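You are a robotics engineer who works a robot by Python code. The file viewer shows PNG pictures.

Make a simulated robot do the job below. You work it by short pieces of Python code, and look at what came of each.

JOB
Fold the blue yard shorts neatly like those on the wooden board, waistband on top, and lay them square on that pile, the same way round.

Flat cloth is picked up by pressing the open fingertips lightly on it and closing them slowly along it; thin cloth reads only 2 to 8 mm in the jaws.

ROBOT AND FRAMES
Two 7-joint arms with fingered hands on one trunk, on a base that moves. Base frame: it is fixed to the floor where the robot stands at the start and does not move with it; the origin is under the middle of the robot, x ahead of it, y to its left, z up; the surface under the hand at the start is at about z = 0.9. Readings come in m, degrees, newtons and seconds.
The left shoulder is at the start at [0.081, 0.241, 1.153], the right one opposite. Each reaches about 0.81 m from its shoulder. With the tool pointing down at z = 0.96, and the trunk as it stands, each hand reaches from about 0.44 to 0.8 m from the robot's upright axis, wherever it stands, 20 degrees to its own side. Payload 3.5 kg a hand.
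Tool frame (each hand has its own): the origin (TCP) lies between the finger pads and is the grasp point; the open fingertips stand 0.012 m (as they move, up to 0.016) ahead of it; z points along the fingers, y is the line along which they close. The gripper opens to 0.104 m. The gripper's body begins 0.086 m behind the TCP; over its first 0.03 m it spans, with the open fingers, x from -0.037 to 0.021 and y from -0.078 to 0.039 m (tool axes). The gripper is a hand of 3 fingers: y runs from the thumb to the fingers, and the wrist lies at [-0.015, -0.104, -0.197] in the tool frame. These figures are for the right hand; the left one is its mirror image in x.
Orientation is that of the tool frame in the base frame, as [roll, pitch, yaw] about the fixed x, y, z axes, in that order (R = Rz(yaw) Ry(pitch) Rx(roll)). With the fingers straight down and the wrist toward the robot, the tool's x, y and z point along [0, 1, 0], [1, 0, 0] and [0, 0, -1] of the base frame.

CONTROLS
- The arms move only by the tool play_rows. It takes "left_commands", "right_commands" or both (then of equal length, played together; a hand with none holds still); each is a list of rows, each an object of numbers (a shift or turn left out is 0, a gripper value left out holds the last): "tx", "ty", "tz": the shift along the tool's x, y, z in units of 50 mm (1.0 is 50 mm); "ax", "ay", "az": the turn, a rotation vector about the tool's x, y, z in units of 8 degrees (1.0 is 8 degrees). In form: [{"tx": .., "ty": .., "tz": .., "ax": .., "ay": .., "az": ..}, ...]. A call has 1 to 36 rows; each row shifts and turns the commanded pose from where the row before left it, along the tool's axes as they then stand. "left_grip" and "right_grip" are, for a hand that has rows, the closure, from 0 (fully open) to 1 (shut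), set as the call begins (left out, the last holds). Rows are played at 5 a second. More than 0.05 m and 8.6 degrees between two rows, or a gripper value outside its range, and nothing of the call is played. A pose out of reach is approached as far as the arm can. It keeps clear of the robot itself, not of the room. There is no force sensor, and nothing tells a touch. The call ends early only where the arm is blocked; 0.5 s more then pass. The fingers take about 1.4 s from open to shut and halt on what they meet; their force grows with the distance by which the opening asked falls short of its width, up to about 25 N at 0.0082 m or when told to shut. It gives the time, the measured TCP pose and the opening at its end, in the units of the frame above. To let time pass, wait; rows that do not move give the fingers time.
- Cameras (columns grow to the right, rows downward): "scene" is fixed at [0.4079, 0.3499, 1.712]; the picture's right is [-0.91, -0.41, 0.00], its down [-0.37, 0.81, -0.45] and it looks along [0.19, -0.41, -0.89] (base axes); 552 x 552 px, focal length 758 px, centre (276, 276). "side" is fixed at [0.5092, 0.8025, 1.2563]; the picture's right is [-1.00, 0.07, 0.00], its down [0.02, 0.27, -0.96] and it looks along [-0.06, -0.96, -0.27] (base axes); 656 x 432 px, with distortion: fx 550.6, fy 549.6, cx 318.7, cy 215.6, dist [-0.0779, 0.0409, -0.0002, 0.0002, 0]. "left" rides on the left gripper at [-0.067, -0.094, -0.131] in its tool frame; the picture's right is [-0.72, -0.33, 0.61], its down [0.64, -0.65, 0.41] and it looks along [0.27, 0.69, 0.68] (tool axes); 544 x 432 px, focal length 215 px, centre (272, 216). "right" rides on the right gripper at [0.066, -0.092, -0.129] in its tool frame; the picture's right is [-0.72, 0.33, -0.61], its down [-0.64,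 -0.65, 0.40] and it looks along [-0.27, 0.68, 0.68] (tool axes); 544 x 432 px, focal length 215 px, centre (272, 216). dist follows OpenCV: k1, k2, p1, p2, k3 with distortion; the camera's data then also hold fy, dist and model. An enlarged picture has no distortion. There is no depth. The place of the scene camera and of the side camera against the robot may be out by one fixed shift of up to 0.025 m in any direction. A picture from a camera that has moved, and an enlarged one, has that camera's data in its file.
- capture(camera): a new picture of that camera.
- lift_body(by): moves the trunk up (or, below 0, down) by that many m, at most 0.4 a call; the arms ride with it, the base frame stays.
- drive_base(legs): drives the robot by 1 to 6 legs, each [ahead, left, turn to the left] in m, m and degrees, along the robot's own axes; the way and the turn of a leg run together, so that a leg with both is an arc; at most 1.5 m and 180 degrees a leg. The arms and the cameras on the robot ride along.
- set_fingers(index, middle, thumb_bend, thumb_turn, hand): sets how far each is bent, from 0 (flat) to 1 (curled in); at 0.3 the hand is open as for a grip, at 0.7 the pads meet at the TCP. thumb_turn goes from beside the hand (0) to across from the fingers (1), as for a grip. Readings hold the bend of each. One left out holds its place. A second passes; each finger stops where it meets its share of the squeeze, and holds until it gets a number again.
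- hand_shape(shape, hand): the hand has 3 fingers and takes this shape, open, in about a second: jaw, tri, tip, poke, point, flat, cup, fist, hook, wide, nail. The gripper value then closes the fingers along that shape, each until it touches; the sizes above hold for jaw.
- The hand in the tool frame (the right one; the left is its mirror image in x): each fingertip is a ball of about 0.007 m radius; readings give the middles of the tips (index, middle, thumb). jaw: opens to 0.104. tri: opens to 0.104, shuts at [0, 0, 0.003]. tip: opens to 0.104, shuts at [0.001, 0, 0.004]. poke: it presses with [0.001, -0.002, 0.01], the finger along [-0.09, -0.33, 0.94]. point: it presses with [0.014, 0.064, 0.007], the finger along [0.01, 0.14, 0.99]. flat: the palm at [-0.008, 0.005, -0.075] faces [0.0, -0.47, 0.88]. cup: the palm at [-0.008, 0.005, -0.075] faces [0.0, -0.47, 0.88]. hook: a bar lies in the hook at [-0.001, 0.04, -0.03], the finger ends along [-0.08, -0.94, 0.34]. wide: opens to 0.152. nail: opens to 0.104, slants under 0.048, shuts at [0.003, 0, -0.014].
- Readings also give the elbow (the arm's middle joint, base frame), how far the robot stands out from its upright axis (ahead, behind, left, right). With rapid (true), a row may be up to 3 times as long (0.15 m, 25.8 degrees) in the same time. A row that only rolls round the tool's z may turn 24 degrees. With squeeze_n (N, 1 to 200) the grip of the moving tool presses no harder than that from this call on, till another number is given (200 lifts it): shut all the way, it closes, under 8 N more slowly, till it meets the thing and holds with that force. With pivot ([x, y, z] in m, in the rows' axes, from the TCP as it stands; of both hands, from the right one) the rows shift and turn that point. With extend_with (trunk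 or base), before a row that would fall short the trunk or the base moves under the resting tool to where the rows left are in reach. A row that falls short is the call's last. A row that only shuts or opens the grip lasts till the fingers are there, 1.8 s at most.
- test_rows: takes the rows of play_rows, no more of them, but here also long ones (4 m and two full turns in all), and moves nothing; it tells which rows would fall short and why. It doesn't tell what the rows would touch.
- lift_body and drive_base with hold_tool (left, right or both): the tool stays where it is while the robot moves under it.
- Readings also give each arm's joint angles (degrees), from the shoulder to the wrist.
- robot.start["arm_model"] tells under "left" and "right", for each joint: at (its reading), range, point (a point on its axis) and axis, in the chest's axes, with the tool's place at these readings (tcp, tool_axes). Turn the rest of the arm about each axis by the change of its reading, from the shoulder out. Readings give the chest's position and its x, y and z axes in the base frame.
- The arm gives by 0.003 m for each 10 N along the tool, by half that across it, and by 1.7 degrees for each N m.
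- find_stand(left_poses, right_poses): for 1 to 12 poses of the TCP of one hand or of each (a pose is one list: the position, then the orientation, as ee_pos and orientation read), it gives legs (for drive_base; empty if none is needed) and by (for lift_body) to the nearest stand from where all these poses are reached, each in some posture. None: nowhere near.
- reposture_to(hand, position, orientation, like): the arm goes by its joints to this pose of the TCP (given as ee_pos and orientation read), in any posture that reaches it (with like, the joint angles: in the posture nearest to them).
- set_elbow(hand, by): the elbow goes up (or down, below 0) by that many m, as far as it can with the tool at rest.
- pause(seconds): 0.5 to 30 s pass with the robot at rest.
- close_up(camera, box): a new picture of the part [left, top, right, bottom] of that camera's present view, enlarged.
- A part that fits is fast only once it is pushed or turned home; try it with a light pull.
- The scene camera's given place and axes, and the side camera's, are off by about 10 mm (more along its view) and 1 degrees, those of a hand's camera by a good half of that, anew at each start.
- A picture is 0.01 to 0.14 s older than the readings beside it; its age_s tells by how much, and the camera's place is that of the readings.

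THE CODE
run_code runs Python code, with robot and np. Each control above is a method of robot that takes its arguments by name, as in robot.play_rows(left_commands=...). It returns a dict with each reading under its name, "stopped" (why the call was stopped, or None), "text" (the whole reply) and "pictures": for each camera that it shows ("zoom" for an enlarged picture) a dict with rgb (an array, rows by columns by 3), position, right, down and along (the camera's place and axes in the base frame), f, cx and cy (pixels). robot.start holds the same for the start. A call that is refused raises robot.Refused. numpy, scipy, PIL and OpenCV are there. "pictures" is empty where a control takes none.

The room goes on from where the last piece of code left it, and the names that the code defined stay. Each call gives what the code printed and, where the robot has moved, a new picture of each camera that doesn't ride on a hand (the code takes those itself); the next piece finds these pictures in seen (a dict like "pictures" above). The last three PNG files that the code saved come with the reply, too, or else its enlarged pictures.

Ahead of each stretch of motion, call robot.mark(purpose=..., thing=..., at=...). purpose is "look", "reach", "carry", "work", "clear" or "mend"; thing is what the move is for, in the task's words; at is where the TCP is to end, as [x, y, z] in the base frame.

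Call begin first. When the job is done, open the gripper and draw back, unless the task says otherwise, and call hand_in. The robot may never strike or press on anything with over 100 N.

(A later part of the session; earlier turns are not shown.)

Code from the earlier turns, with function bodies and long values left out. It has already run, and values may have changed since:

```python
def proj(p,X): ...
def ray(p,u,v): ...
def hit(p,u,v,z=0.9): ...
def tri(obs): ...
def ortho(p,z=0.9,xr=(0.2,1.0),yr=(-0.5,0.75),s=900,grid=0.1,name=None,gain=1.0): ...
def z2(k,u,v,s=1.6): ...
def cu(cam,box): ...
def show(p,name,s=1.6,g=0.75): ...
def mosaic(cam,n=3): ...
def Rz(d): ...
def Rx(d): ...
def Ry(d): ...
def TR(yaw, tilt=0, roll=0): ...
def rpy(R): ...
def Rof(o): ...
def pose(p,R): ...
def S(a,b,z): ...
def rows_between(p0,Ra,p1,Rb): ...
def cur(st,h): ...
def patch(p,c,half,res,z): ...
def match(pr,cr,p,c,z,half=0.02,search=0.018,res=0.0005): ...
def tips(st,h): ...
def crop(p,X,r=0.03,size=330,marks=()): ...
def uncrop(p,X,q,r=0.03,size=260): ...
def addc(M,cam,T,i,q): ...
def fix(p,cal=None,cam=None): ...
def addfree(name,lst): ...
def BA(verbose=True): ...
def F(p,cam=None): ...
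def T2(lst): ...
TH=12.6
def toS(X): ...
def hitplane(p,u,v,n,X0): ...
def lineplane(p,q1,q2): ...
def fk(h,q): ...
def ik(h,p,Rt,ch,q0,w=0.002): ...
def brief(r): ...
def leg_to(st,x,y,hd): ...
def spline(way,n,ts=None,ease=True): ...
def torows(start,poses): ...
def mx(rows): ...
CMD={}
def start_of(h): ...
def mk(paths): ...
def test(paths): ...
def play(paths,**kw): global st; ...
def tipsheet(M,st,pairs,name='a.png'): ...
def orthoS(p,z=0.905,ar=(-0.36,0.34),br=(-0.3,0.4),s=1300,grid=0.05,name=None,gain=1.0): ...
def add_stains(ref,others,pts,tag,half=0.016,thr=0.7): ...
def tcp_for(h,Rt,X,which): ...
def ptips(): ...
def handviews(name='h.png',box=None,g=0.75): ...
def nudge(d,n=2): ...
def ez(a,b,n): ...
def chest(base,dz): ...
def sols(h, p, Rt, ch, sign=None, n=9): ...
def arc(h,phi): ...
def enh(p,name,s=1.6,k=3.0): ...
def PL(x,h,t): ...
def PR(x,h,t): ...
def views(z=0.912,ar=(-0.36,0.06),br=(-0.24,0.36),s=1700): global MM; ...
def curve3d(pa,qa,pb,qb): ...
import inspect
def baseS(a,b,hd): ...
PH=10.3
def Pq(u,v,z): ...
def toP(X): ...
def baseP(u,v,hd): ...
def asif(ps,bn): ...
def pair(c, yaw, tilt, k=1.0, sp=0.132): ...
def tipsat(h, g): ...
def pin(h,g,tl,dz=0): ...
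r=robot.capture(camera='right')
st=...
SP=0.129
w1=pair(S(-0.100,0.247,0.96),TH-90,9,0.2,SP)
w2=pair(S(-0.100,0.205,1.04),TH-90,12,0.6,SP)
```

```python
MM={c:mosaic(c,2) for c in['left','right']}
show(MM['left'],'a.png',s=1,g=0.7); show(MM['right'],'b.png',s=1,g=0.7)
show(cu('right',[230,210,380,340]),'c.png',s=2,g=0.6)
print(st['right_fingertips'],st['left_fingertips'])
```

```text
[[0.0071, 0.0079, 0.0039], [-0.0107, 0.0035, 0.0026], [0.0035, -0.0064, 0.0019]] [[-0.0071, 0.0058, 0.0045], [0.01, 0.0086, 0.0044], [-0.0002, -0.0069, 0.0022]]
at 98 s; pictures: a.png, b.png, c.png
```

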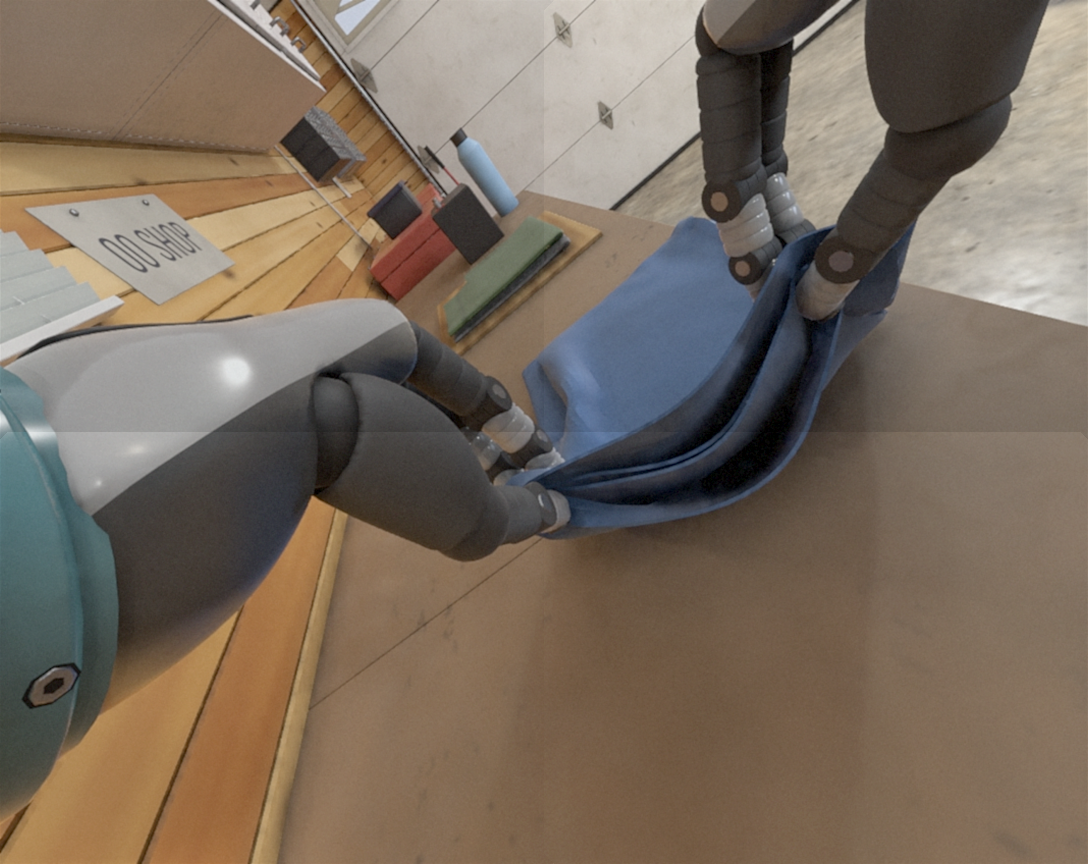

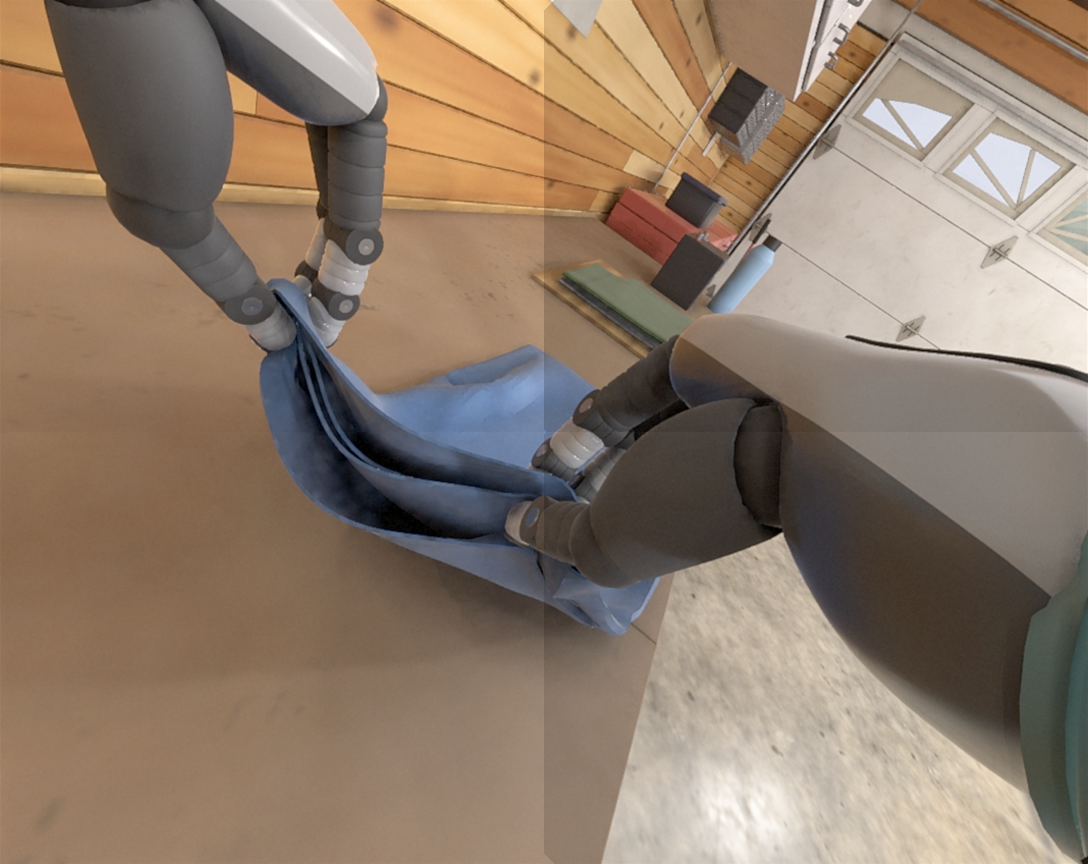

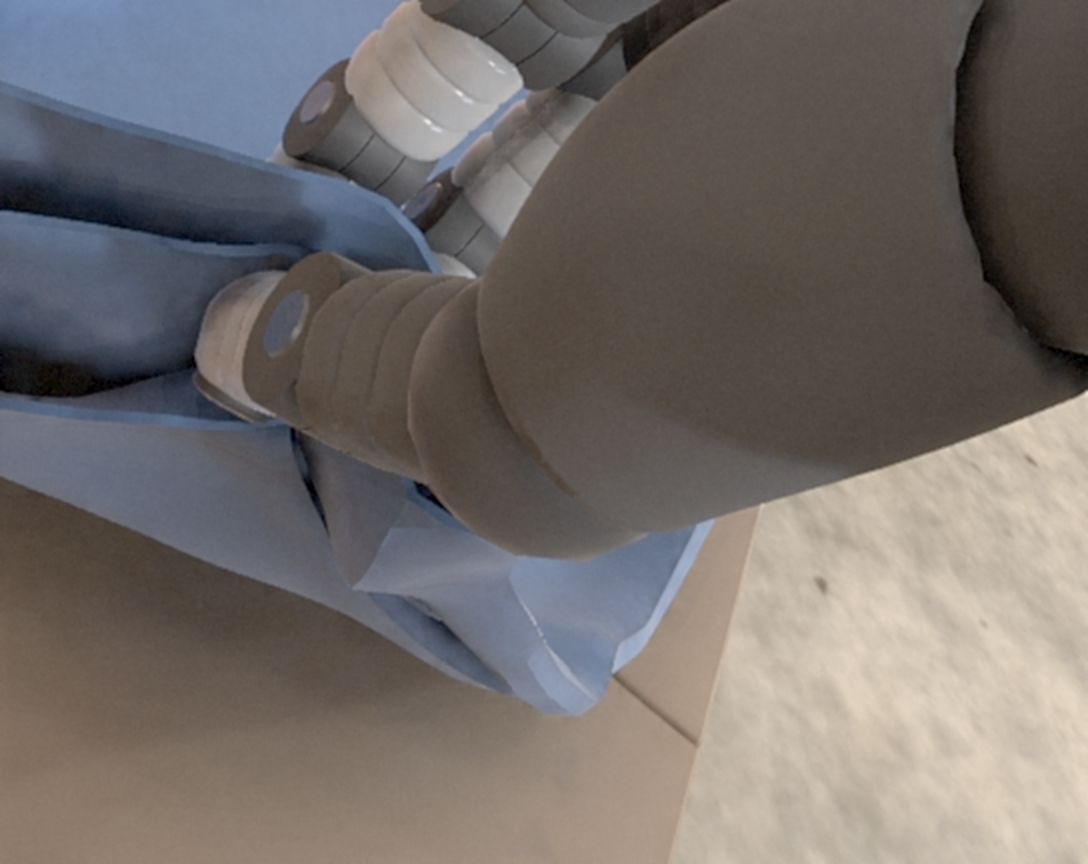

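```python
pl=F(MM['left']); pr=F(MM['right'])
n=np.array([0.9864,0.1644,0])
# wall foot from the right picture
for uv in [(20,196),(440,212),(590,222)]:
    X=hit(pr,*uv,0.9); print('foot',(X@n).round(3),toS(X).round(3))
def onwall(p,u,v,d):
    r=ray(p,u,v); return p['position']+r*(d-p['position']@n)/(r@n)
for d in (0.93,0.95):
    J=[onwall(pl,*uv,d) for uv in [(0,136),(140,141),(272,146)]]
    print(d,[toS(x).round(3).tolist() for x in J])
    zc=J[0][2]
    print('  front',[(toS(hit(pl,*uv,zc)).round(3).tolist(),round(float(hit(pl,*uv,zc)@n),3)) for uv in [(205,0),(270,50),(326,92)]])
show(cu('left',[0,0,200,110]),'a.png',s=2,g=0.7)
```

```text
foot 0.928 [0.306 0.129 0.9  ]
foot 0.934 [ 0.283 -0.405  0.9  ]
foot 0.916 [ 0.223 -1.153  0.9  ]
0.93 [[0.275, -0.476, 1.467], [0.256, -0.813, 1.474], [0.205, -1.739, 1.49]]
  front [([-0.02, -0.619, 1.467], 0.643), ([-0.036, -0.952, 1.467], 0.646), ([-0.069, -1.607, 1.467], 0.649)]
0.95 [[0.292, -0.518, 1.484], [0.273, -0.872, 1.49], [0.22, -1.845, 1.507]]
  front [([-0.017, -0.668, 1.484], 0.649), ([-0.034, -1.018, 1.484], 0.652), ([-0.069, -1.707, 1.484], 0.654)]
at 98 s; pictures: a.png
```

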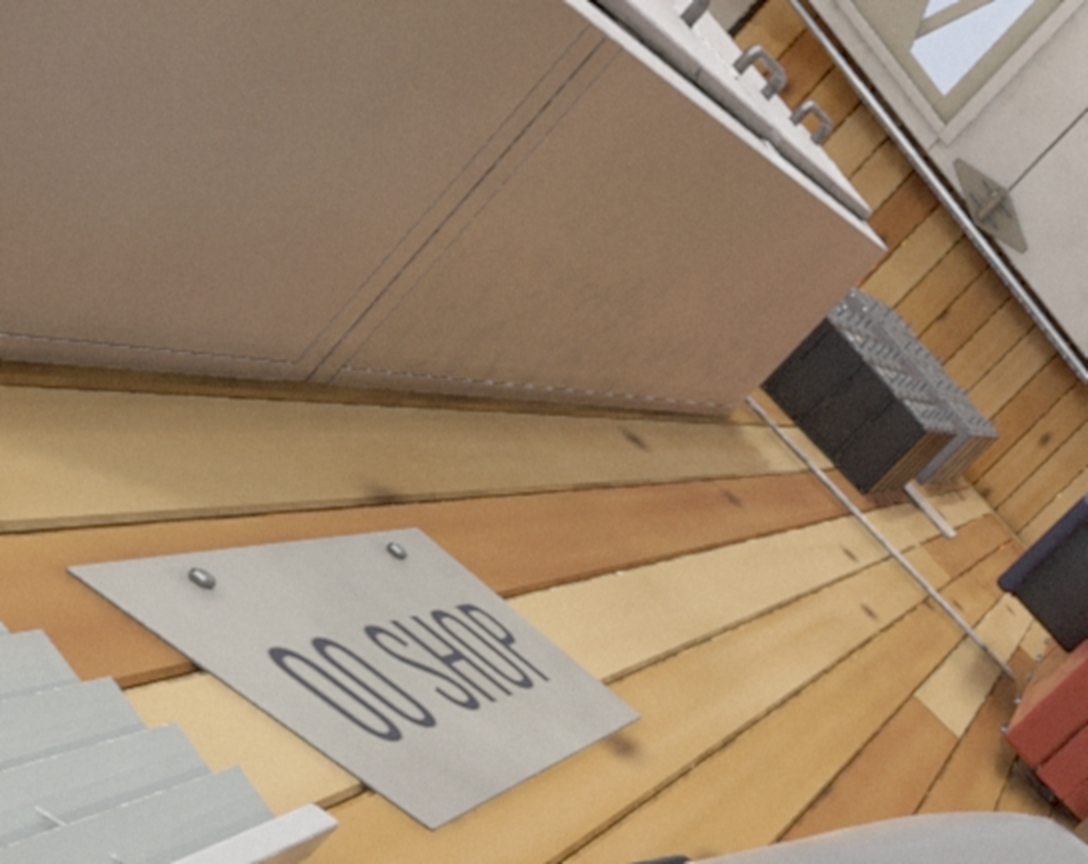

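```python
SP=0.133
robot.mark(purpose='work',thing='fold the blue yard shorts: lift the waistband',at=[round(float(x),3) for x in S(-0.035,0.13,1.19)])
w1=pair(S(-0.100,0.16,1.12),TH-90,20,0.8,SP); w2=pair(S(-0.100,0.135,1.19),TH-90,28,0.85,SP)
paths={h:spline([CMD[h],w1[h],w2[h]],7,ts=[0,0.52,1]) for h in w1}
k=mk(paths); t=robot.test_rows(**k)['text']; print(t.split('\n')[0])
if 'every row' in t:
    play(paths); ptips()
    MM={c:mosaic(c,2) for c in['left','right']}
    show(MM['left'],'a.png',s=1,g=0.7); show(MM['right'],'b.png',s=1,g=0.7)
```

```text
left hand would fall short: row 5, 6 (row 5: the arm is stretched; short by 0.013 m and 1.0 degrees; no clear posture reaches the last pose from here; it does with the base 0.1 m ahead and 0.0 to the left; it does with the tool turned by [5.0, -26.0, 14.0] degrees about the base axes; with extend_with the robot looks for a place from which the rows are in reach)
at 98 s; pictures: scene, side
```

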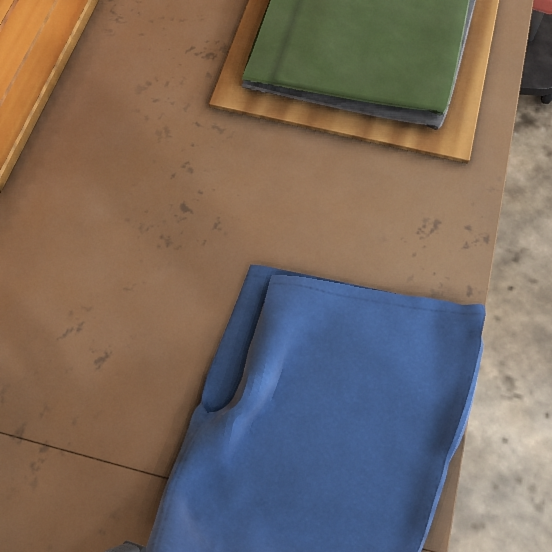

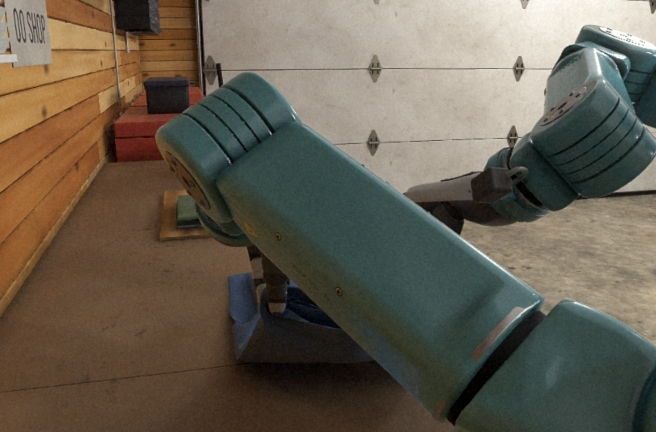

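```python
bx,by,bh=st['robot x, y, heading']; BN=(bx,by,bh)
cend=np.array([bx,by,0])+Rz(bh)@np.array([0.60,0,1.395])
W=[pair(S(-0.100,0.18,1.12),TH-90,22,0.8,SP),pair(S(-0.100,0.17,1.20),TH-90,34,0.85,SP),pair(S(-0.103,0.165,1.30),TH-87,48,0.85,SP),pair(S(-0.11,0.17,1.37),TH-72,60,0.85,SP),pair(cend,bh,68,0.85,SP)]
paths={h:spline([CMD[h]]+[w[h] for w in W],22,ts=[0,0.15,0.3,0.5,0.7,1]) for h in('left','right')}
test(paths)
BP=baseP(-0.46,-0.08,PH)
seq2=[pair(Pq(0.23,-0.08,1.37),PH,68,0.85,SP),pair(Pq(0.12,-0.08,1.27),PH,40,0.85,SP),pair(Pq(0.01,-0.08,1.17),PH,10,0.85,SP),pair(Pq(0.13,-0.08,1.07),PH,0,0.85,SP),pair(Pq(0.235,-0.08,0.96),PH,-5,0.85,SP)]
test({h:[w[h] for w in W]+asif([s[h] for s in seq2],BP) for h in('left','right')})
for h in('left','right'):
    q=st[h+'_joint angles']
    for s_,b_ in [(s,BN) for s in W]+[(s,BP) for s in seq2]:
        q,e,ea,el=ik(h,*s_[h],chest(b_,0),q); print(h,np.round(q).astype(int),round(e,3),round(ea,1),toS(el).round(2))
```

```text
{'left_commands': (np.float64(0.0291), np.float64(6.4)), 'right_commands': (np.float64(0.0292), np.float64(6.4))}
every row is in reach
left fingertips at the last pose, as now bent (base frame): [[0.474, 0.388, 1.4], [0.485, 0.402, 1.401], [0.472, 0.397, 1.388]]
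right fingertips at the last pose, as now bent (base frame): [[0.43, 0.281, 1.401], [0.426, 0.264, 1.395], [0.423, 0.279, 1.389]]
{'left_commands': (np.float64(0.1562), np.float64(37.8)), 'right_commands': (np.float64(0.1562), np.float64(37.8))}
every row is in reach
left fingertips at the last pose, as now bent (base frame): [[0.563, 0.352, 0.957], [0.572, 0.366, 0.953], [0.554, 0.364, 0.958]]
right fingertips at the last pose, as now bent (base frame): [[0.521, 0.244, 0.958], [0.51, 0.229, 0.953], [0.506, 0.244, 0.959]]
left [ 96   9 -41  40  89 -71 -33] 0.0 0.0 [-0.15  0.55  1.16]
left [100   8 -36  39  93 -67 -35] 0.0 0.0 [-0.15  0.55  1.18]
left [103   9 -32  44  95 -59 -32] 0.0 0.0 [-0.14  0.55  1.19]
left [ 97  15 -30  73  68 -46  -1] 0.0 0.0 [-0.13  0.58  1.16]
left [ 93  11 -33 107   4 -77  40] 0.0 0.0 [-0.14  0.56  1.14]
left [ 91  10 -36  89   2 -58  42] 0.0 0.0 [-0.3  -0.24  1.13]
left [ 95  19 -43 111  27 -96  54] 0.0 0.0 [-0.3  -0.19  1.15]
left [ 113   32  -64  121   70 -100   84] 0.0 0.0 [-0.33 -0.14  1.23]
left [104  28 -76  94  66 -82  67] 0.0 0.0 [-0.32 -0.16  1.18]
left [ 95  13 -78  55  66 -66  45] 0.0 0.0 [-0.3  -0.23  1.14]
right [ 136    3 -112   95 -110   98  -42] 0.0 0.0 [-0.47  0.17  1.32]
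right [ 146    0 -116   92 -110   99  -48] 0.0 0.0 [-0.49  0.2   1.36]
right [ 153    1 -115   90 -119  100  -61] 0.0 0.0 [-0.52  0.21  1.39]
right [ 153   15 -109  101 -138   90  -71] 0.0 0.0 [-0.56  0.15  1.39]
right [ 134   40  -91  107 -159   48  -83] 0.0 0.0 [-0.61  0.05  1.29]
right [ 105   28  -61   88 -163   40 -112] 0.0 0.0 [-0.35 -0.87  1.19]
right [ 112   39  -67  113 -134   68 -105] 0.0 0.0 [-0.38 -0.92  1.22]
right [ 117   42  -70  124 -106   81  -93] 0.0 0.0 [-0.4  -0.93  1.23]
right [ 105   34  -79   97 -107   68 -111] 0.0 0.0 [-0.36 -0.9   1.18]
right [  95   18  -82   57 -102   56 -136] 0.0 0.0 [-0.33 -0.82  1.13]
at 98 s; pictures: scene, side
```

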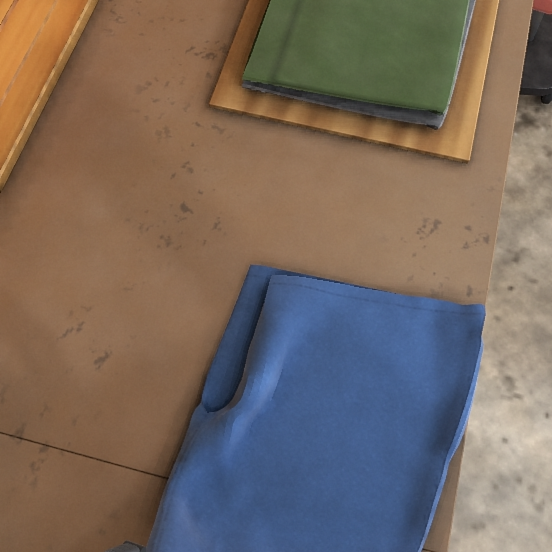

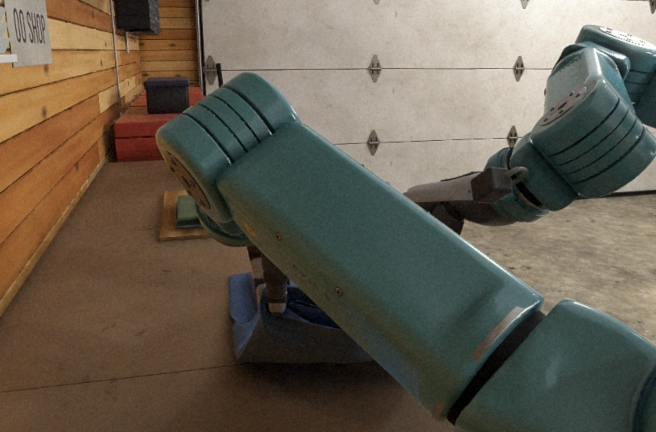

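```python
robot.mark(purpose='work',thing='fold the blue yard shorts: lift the waistband',at=[round(float(x),3) for x in W[1]['left'][0]])
play({h:spline([CMD[h],W[0][h],W[1][h]],7,ts=[0,0.5,1]) for h in('left','right')}); ptips()
MM={c:mosaic(c,2) for c in['left','right']}
show(MM['left'],'a.png',s=1,g=0.7); show(MM['right'],'b.png',s=1,g=0.7)
```

```text
left off (a,b,z mm) [-1.3 -0.5 -0.1] deg 0.22
right off (a,b,z mm) [-0.4 -0.3 -0.8] deg 0.2
t 99.8 stopped None base [-0.106, 0.5648, -22.4] chest [-0.0463, 0.5385, 1.1524]
  left S [-0.0348  0.1695  1.1999] [145.7, 8.4, 4.9] w 0.0022 bend [0.7, 0.7, 0.68, 1.0] q [99.3, 8.4, -34.0, 41.3, 90.8, -68.5, -33.4] elb [0.352, 0.665, 1.169]
  right S [-0.1669  0.1697  1.1992] [144.0, -17.4, 28.8] w 0.0 bend [0.68, 0.72, 0.7, 1.0] q [140.4, 2.4, -108.2, 92.7, -117.1, 106.3, -51.4] elb [0.105, 0.232, 1.338]
left [[-0.044, 0.1633, 1.2017], [-0.0261, 0.1586, 1.1996], [-0.0352, 0.174, 1.1943]]
right [[-0.1576, 0.1625, 1.2032], [-0.1755, 0.1627, 1.196], [-0.1627, 0.1745, 1.1955]]
at 100 s; pictures: scene, side, a.png, b.png
```

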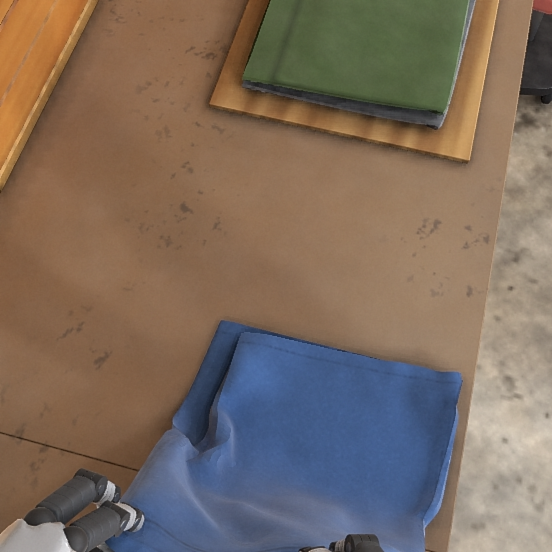

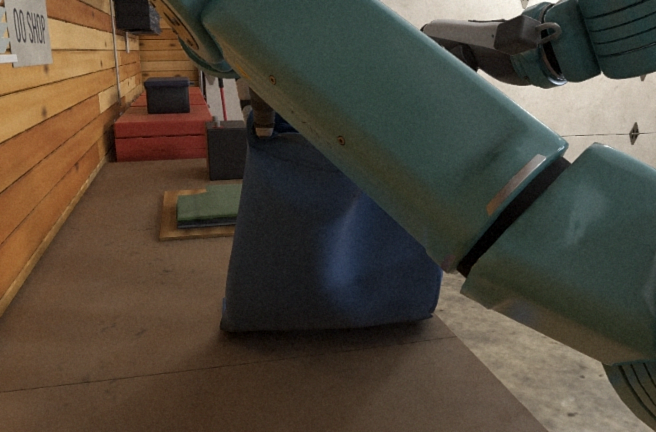

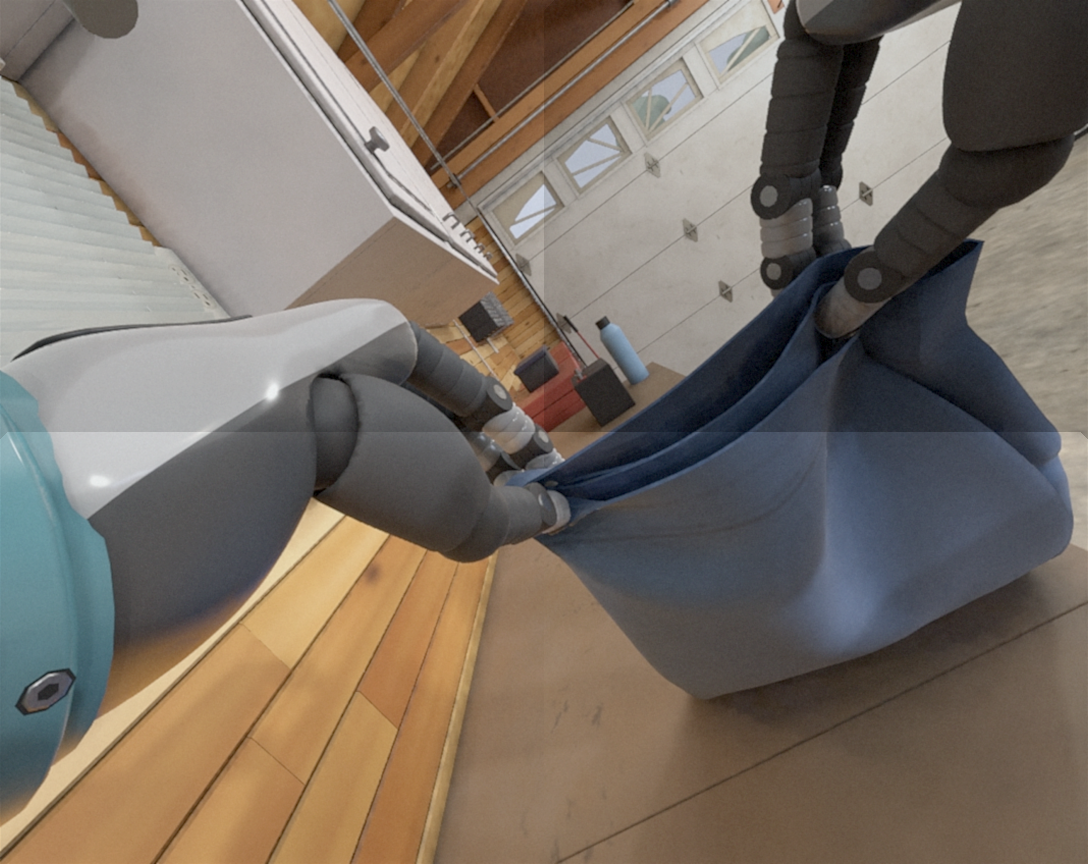

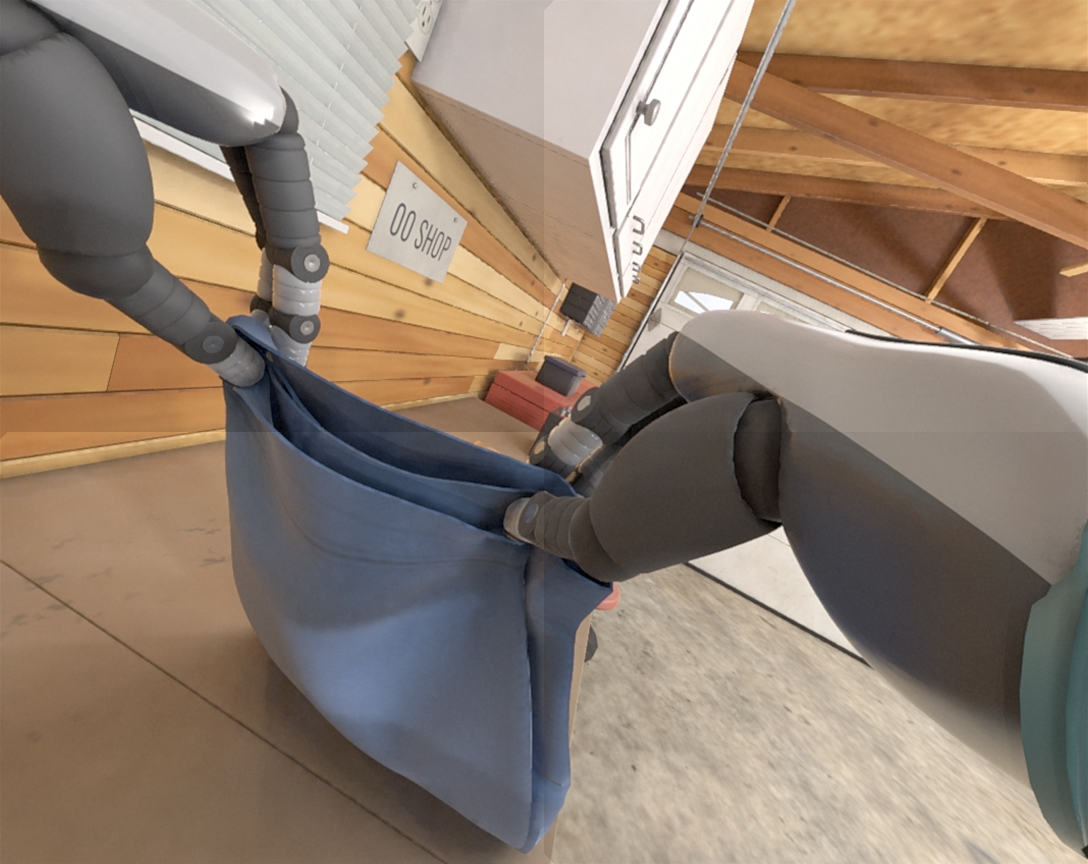

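```python
pl=F(MM['left']); pr=F(MM['right'])
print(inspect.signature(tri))
wc=onwall(pr,413,82,0.94); print('wall corner',toS(wc).round(3))
for p_,uv in [(pr,(588,160)),(pr,(617,305)),(pl,(393,217)),(pl,(498,284))]:
    X=hit(p_,*uv,wc[2]); print(toS(X).round(3),round(float(X@n),3),toP(X).round(3))
def tri2(p1,a,p2,b):
    d1,d2=ray(p1,*a),ray(p2,*b); t=np.linalg.lstsq(np.c_[d1,-d2],p2['position']-p1['position'],rcond=None)[0]
    x1,x2=p1['position']+t[0]*d1,p2['position']+t[1]*d2; return (x1+x2)/2,np.linalg.norm(x1-x2)
X,e=tri2(pr,(588,160),pl,(393,217)); print('tri',toS(X).round(3),X@n,e)
cend=np.array([bx,by,0])+Rz(bh)@np.array([0.60,0,1.395])
W2=[pair(S(-0.103,0.165,1.30),TH-87,46,0.85,SP),pair(S(-0.11,0.17,1.37),TH-72,55,0.85,SP),pair(cend,bh,60,0.85,SP)]
paths={h:spline([CMD[h]]+[w[h] for w in W2],18,ts=[0,0.3,0.6,1]) for h in('left','right')}
test(paths)
```

```text
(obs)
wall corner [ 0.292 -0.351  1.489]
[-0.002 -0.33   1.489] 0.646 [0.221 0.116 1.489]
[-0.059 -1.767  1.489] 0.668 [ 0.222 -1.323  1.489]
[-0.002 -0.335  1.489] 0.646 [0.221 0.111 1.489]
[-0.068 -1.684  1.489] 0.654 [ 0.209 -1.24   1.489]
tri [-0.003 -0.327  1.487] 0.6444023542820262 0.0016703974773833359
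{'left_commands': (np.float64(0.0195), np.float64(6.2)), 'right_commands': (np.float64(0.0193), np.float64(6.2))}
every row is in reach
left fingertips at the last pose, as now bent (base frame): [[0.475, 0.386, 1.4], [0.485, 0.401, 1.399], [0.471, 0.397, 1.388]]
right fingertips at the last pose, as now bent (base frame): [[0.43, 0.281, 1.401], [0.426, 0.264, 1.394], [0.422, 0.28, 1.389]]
at 100 s; pictures: scene, side
```

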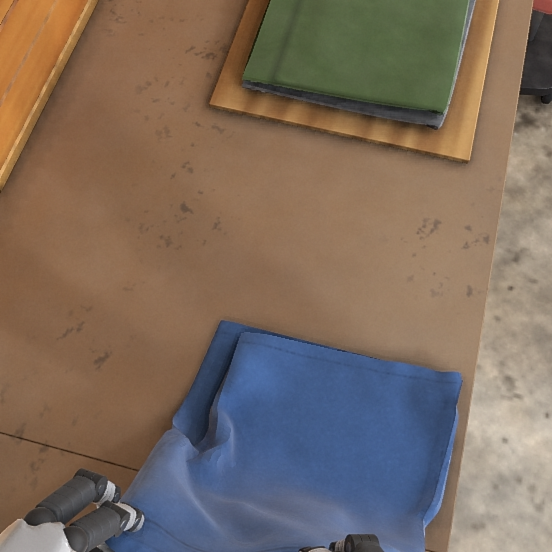

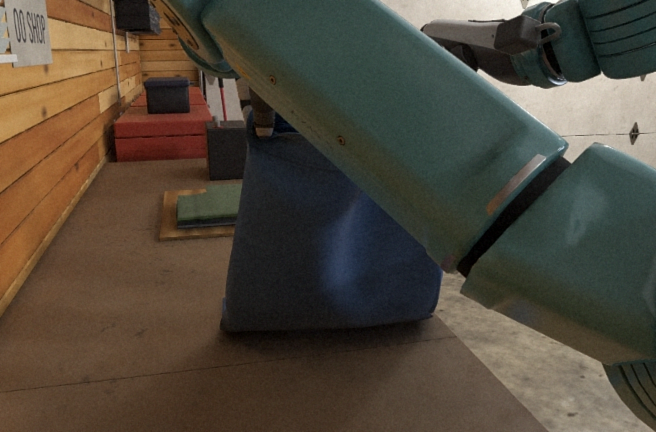

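```python
robot.mark(purpose='carry',thing='blue yard shorts, hanging by the waistband',at=[round(float(x),3) for x in W2[-1]['left'][0]])
play(paths); ptips()
show(robot.capture(camera='left')['pictures']['left'],'a.png',s=2,g=0.7); show(robot.capture(camera='right')['pictures']['right'],'b.png',s=2,g=0.7)
```

```text
left off (a,b,z mm) [-0.8 -0.6 -0.2] deg 0.28
right off (a,b,z mm) [-0.5 -0.3 -0.6] deg 0.2
t 104.3 stopped None base [-0.106, 0.5648, -22.4] chest [-0.0464, 0.5387, 1.153]
  left S [-0.0835  0.2573  1.3948] [119.4, 4.9, 57.0] w 0.0019 bend [0.7, 0.69, 0.69, 1.0] q [106.9, 19.7, -46.1, 102.9, 19.8, -80.6, 53.0] elb [0.359, 0.721, 1.204]
  right S [-0.1594  0.1487  1.3944] [118.4, -10.4, 90.1] w 0.0 bend [0.68, 0.72, 0.7, 1.0] q [148.7, 37.3, -104.2, 103.4, -143.5, 42.6, -81.7] elb [-0.019, 0.094, 1.338]
left [[-0.0857, 0.2465, 1.3982], [-0.0702, 0.2599, 1.3989], [-0.0849, 0.2583, 1.3876]]
right [[-0.1504, 0.1535, 1.4014], [-0.1602, 0.1377, 1.3923], [-0.159, 0.1536, 1.3892]]
at 105 s; pictures: scene, side, a.png, b.png
```

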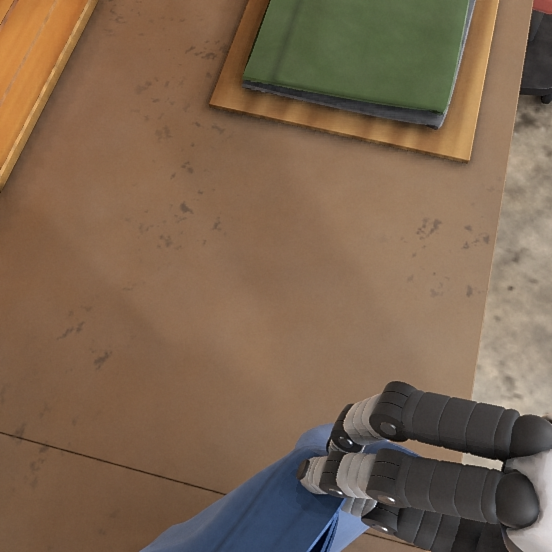

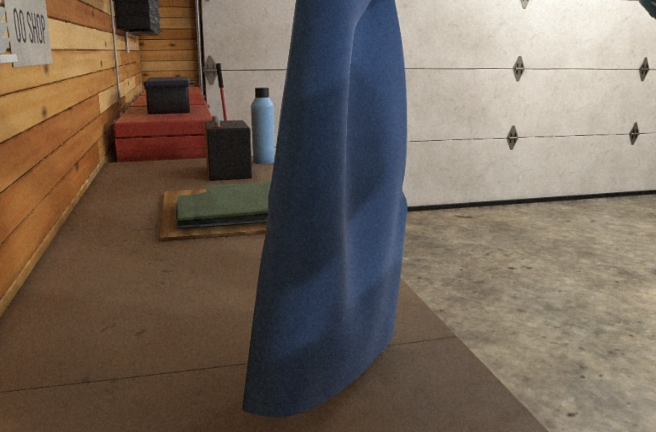

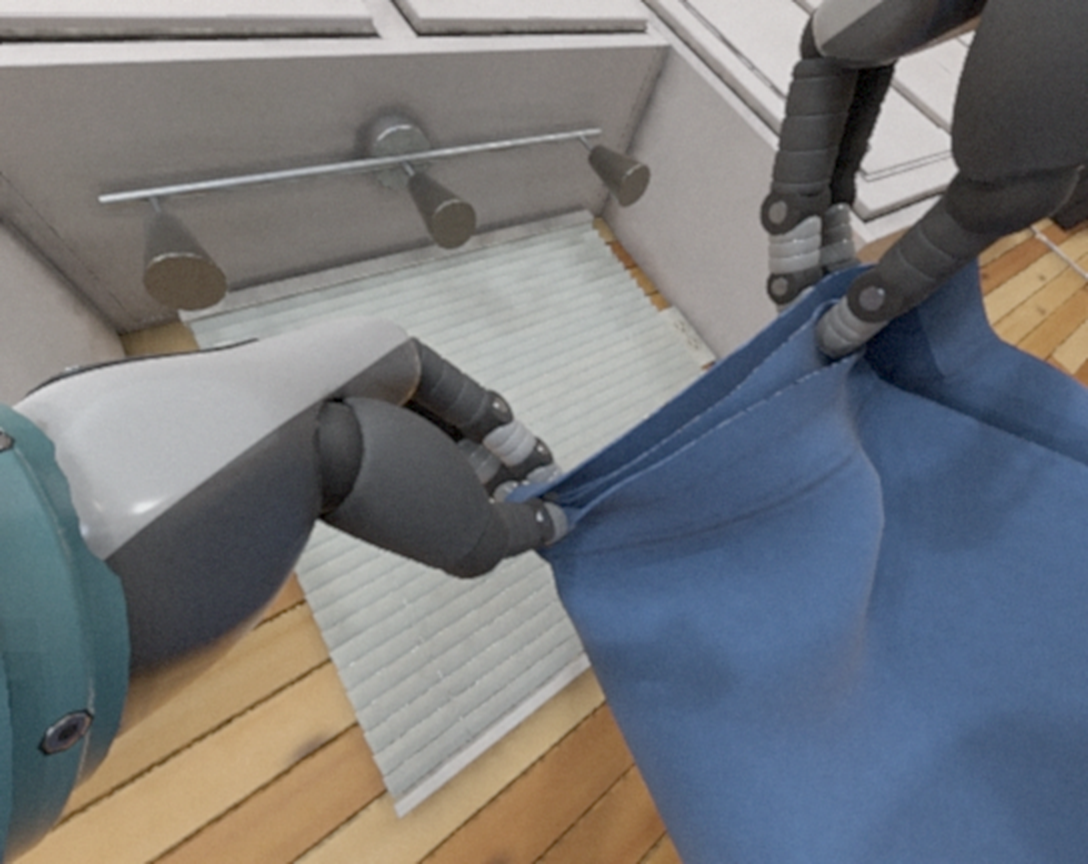

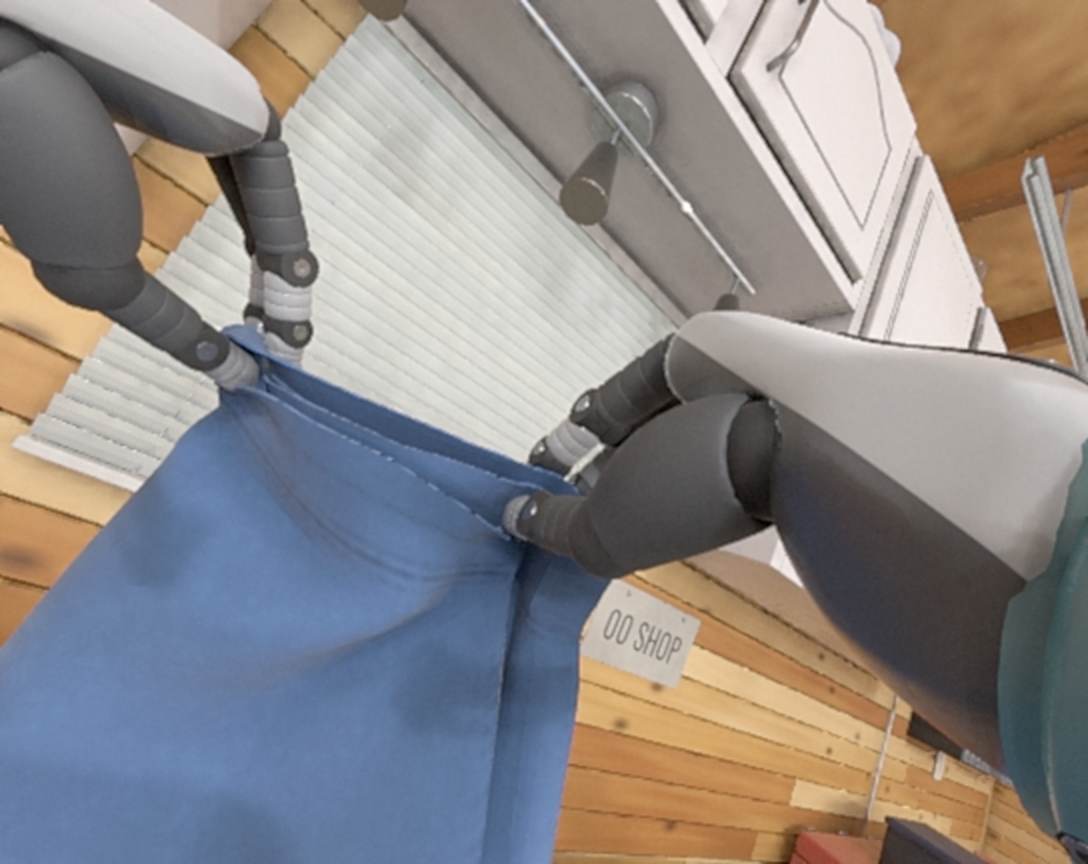

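```python
p=cu('side',[200,0,460,432]); show(p,'a.png',s=2,g=0.55)
ps=F(robot.capture(camera='side')['pictures']['side'],'side')
fw=Rz(bh)@np.array([1,0,0.]); lf=Rz(bh)@np.array([0,1,0.])
for off in (0.0,0.03):
    for uv in [(243,410),(285,417),(340,392),(392,348),(270,208),(407,205)]:
        r=ray(ps,*uv); X=ps['position']+r*((cend+off*fw-ps['position'])@fw)/(r@fw)
        print(off,uv,'left',round(float((X-cend)@lf),3),'z',round(float(X[2]),3))
print(p['rgb'].shape)
```

```text
0.0 (243, 410) left 0.251 z 1.075
0.0 (285, 417) left 0.194 z 1.029
0.0 (340, 392) left 0.065 z 0.965
0.0 (392, 348) left -0.183 z 0.873
0.0 (270, 208) left 0.208 z 1.177
0.0 (407, 205) left -0.246 z 1.059
0.03 (243, 410) left 0.195 z 1.028
0.03 (285, 417) left 0.123 z 0.971
0.03 (340, 392) left -0.036 z 0.891
0.03 (392, 348) left -0.346 z 0.777
0.03 (270, 208) left 0.141 z 1.157
0.03 (407, 205) left -0.425 z 1.009
(437, 656, 3)
at 106 s; pictures: a.png
```

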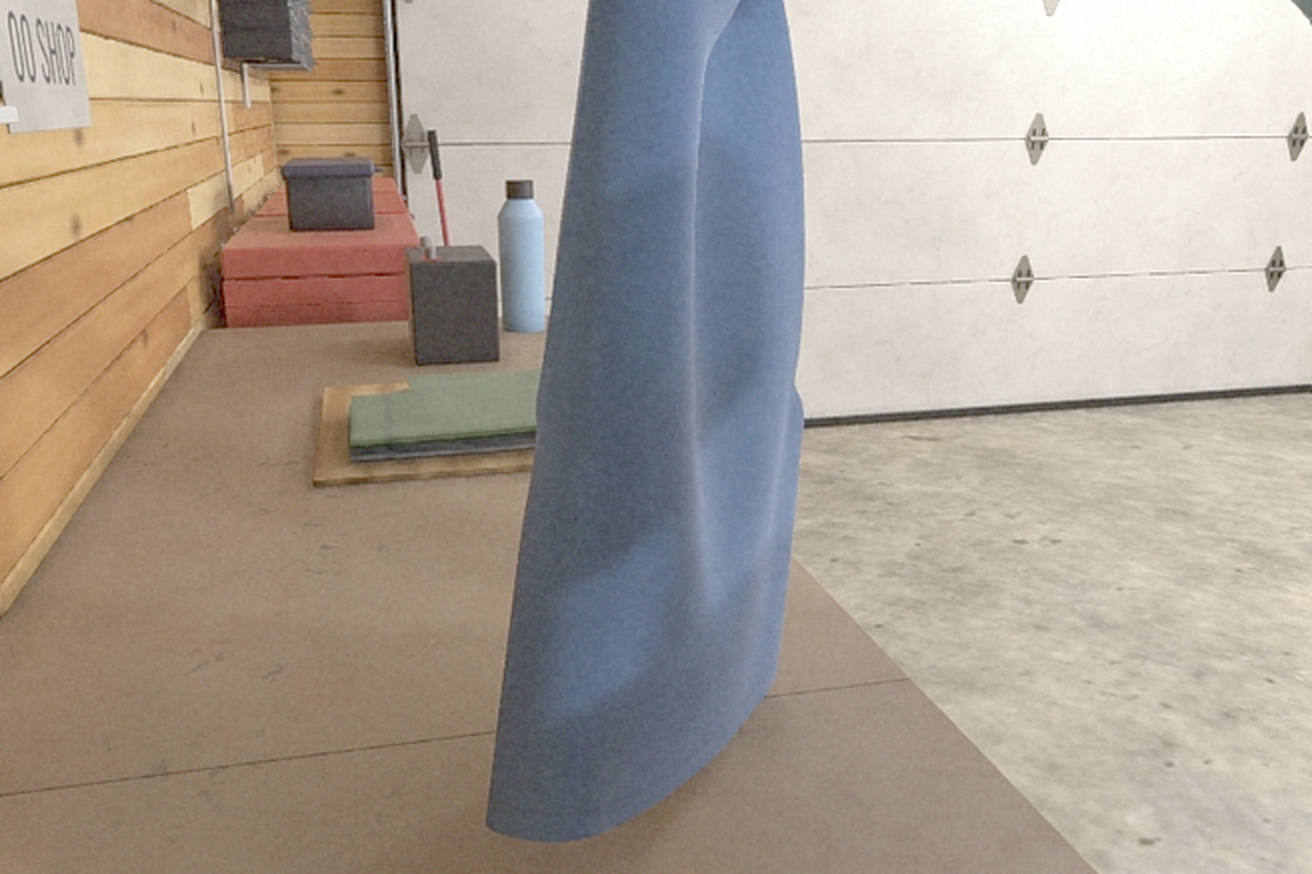

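```python
for z in (0.945,0.96,0.975):
    Xs=[hit(ps,*uv,z) for uv in [(243,410),(262,416),(285,417),(310,409),(340,392),(370,368),(392,345)]]
    print(z,[(round(float((X-cend)@fw),3),round(float((X-cend)@lf),3)) for X in Xs],round(sum(np.linalg.norm(Xs[i+1]-Xs[i]) for i in range(len(Xs)-1)),3))
show(cu('scene',[100,330,552,552]),'a.png',s=2,g=0.6)
```

```text
0.945 [(0.084, 0.095), (0.064, 0.097), (0.044, 0.091), (0.026, 0.073), (0.008, 0.038), (-0.009, -0.013), (-0.021, -0.066)] 0.214
0.96 [(0.074, 0.113), (0.055, 0.115), (0.036, 0.109), (0.019, 0.092), (0.002, 0.059), (-0.015, 0.011), (-0.026, -0.04)] 0.204
0.975 [(0.065, 0.131), (0.046, 0.133), (0.028, 0.128), (0.012, 0.111), (-0.004, 0.08), (-0.02, 0.034), (-0.031, -0.015)] 0.194
at 106 s; pictures: a.png
```

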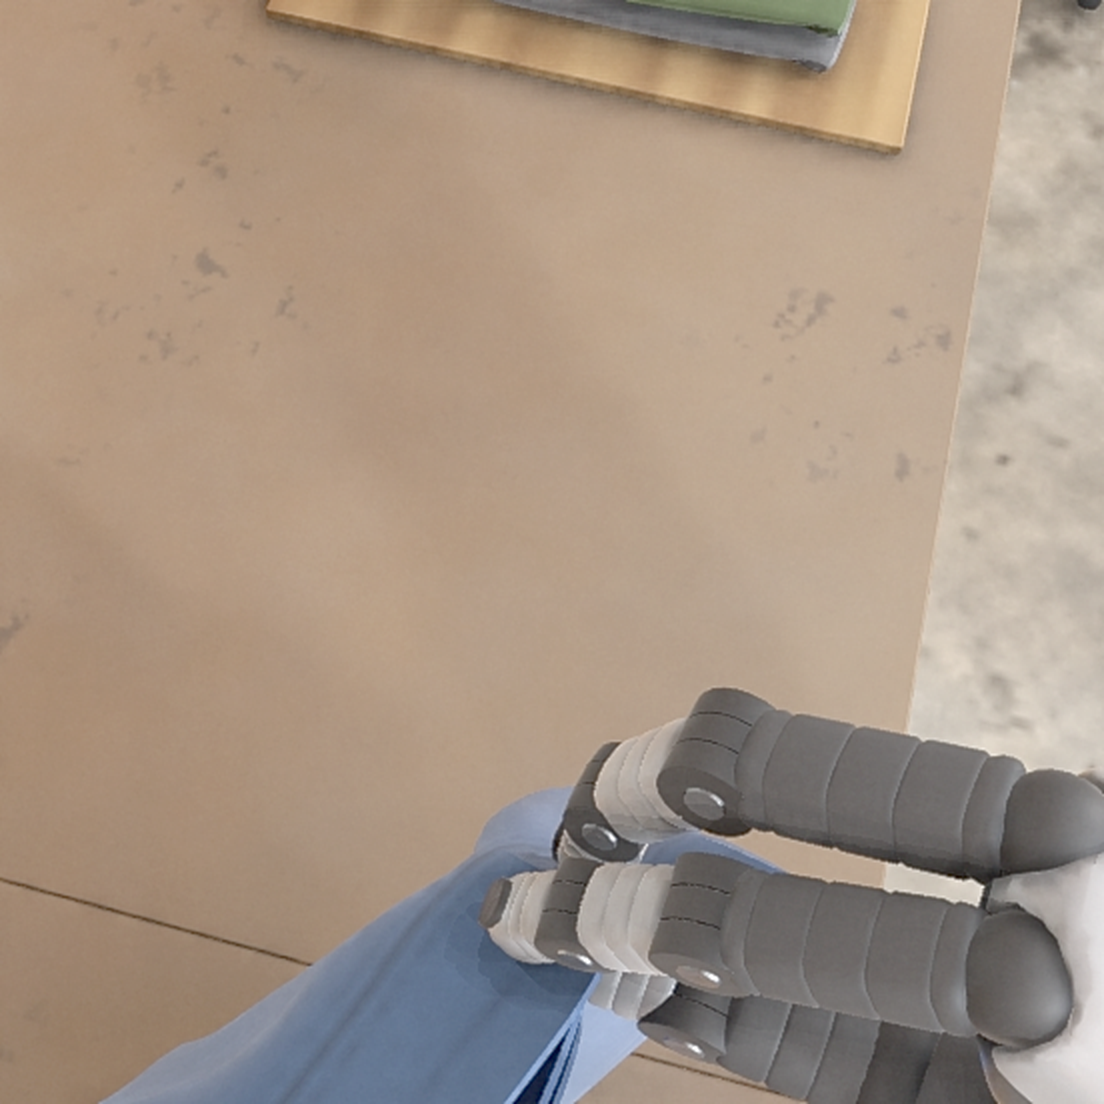

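```python
BP=baseP(-0.46,-0.083,PH); leg=leg_to(st,*BP); print(leg)
robot.mark(purpose='carry',thing='blue yard shorts to the pile on the wooden board',at=[round(float(x),3) for x in Pq(0.14,-0.017,1.395)])
st=robot.drive_base(legs=[leg]); CMD.clear(); brief(st)
for h in('left','right'): print(h,toP(cur(st,h)[0]).round(4))
```

```text
[0.26467007195180137, -1.0328285013349943, 32.7]
t 111.9 stopped None base [0.0255, -0.4773, 8.7] chest [0.0914, -0.4641, 1.153]
  left S [-0.1058 -0.4694  1.3948] [119.5, 4.9, 88.0] w 0.0019 bend [0.7, 0.69, 0.69, 1.0] q [106.9, 19.8, -46.0, 102.8, 20.0, -80.5, 52.9] elb [0.344, -0.098, 1.204]
  right S [-0.1154 -0.6019  1.3935] [118.4, -10.5, 121.1] w 0.0 bend [0.68, 0.72, 0.71, 1.0] q [148.7, 37.4, -104.2, 103.6, -143.7, 42.9, -81.5] elb [0.344, -0.831, 1.337]
left [ 0.1231 -0.0277  1.3948]
right [ 0.1189 -0.1605  1.3935]
at 112 s; pictures: scene, side
```

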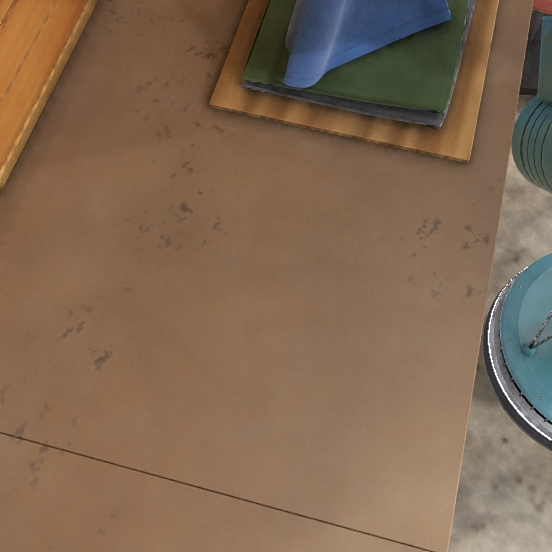

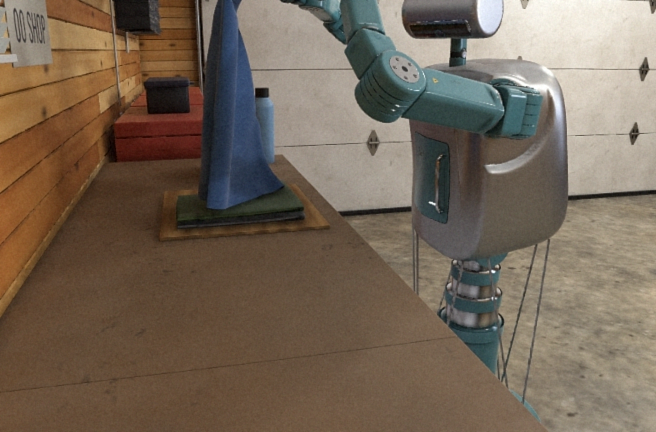

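```python
show(cu('side',[150,0,400,250]),'a.png',s=2,g=0.55)
show(cu('side',[170,150,320,240]),'b.png',s=2,g=0.55)
show(cu('scene',[230,0,490,150]),'c.png',s=2,g=0.6)
```

```text
at 113 s; pictures: a.png, b.png, c.png
```

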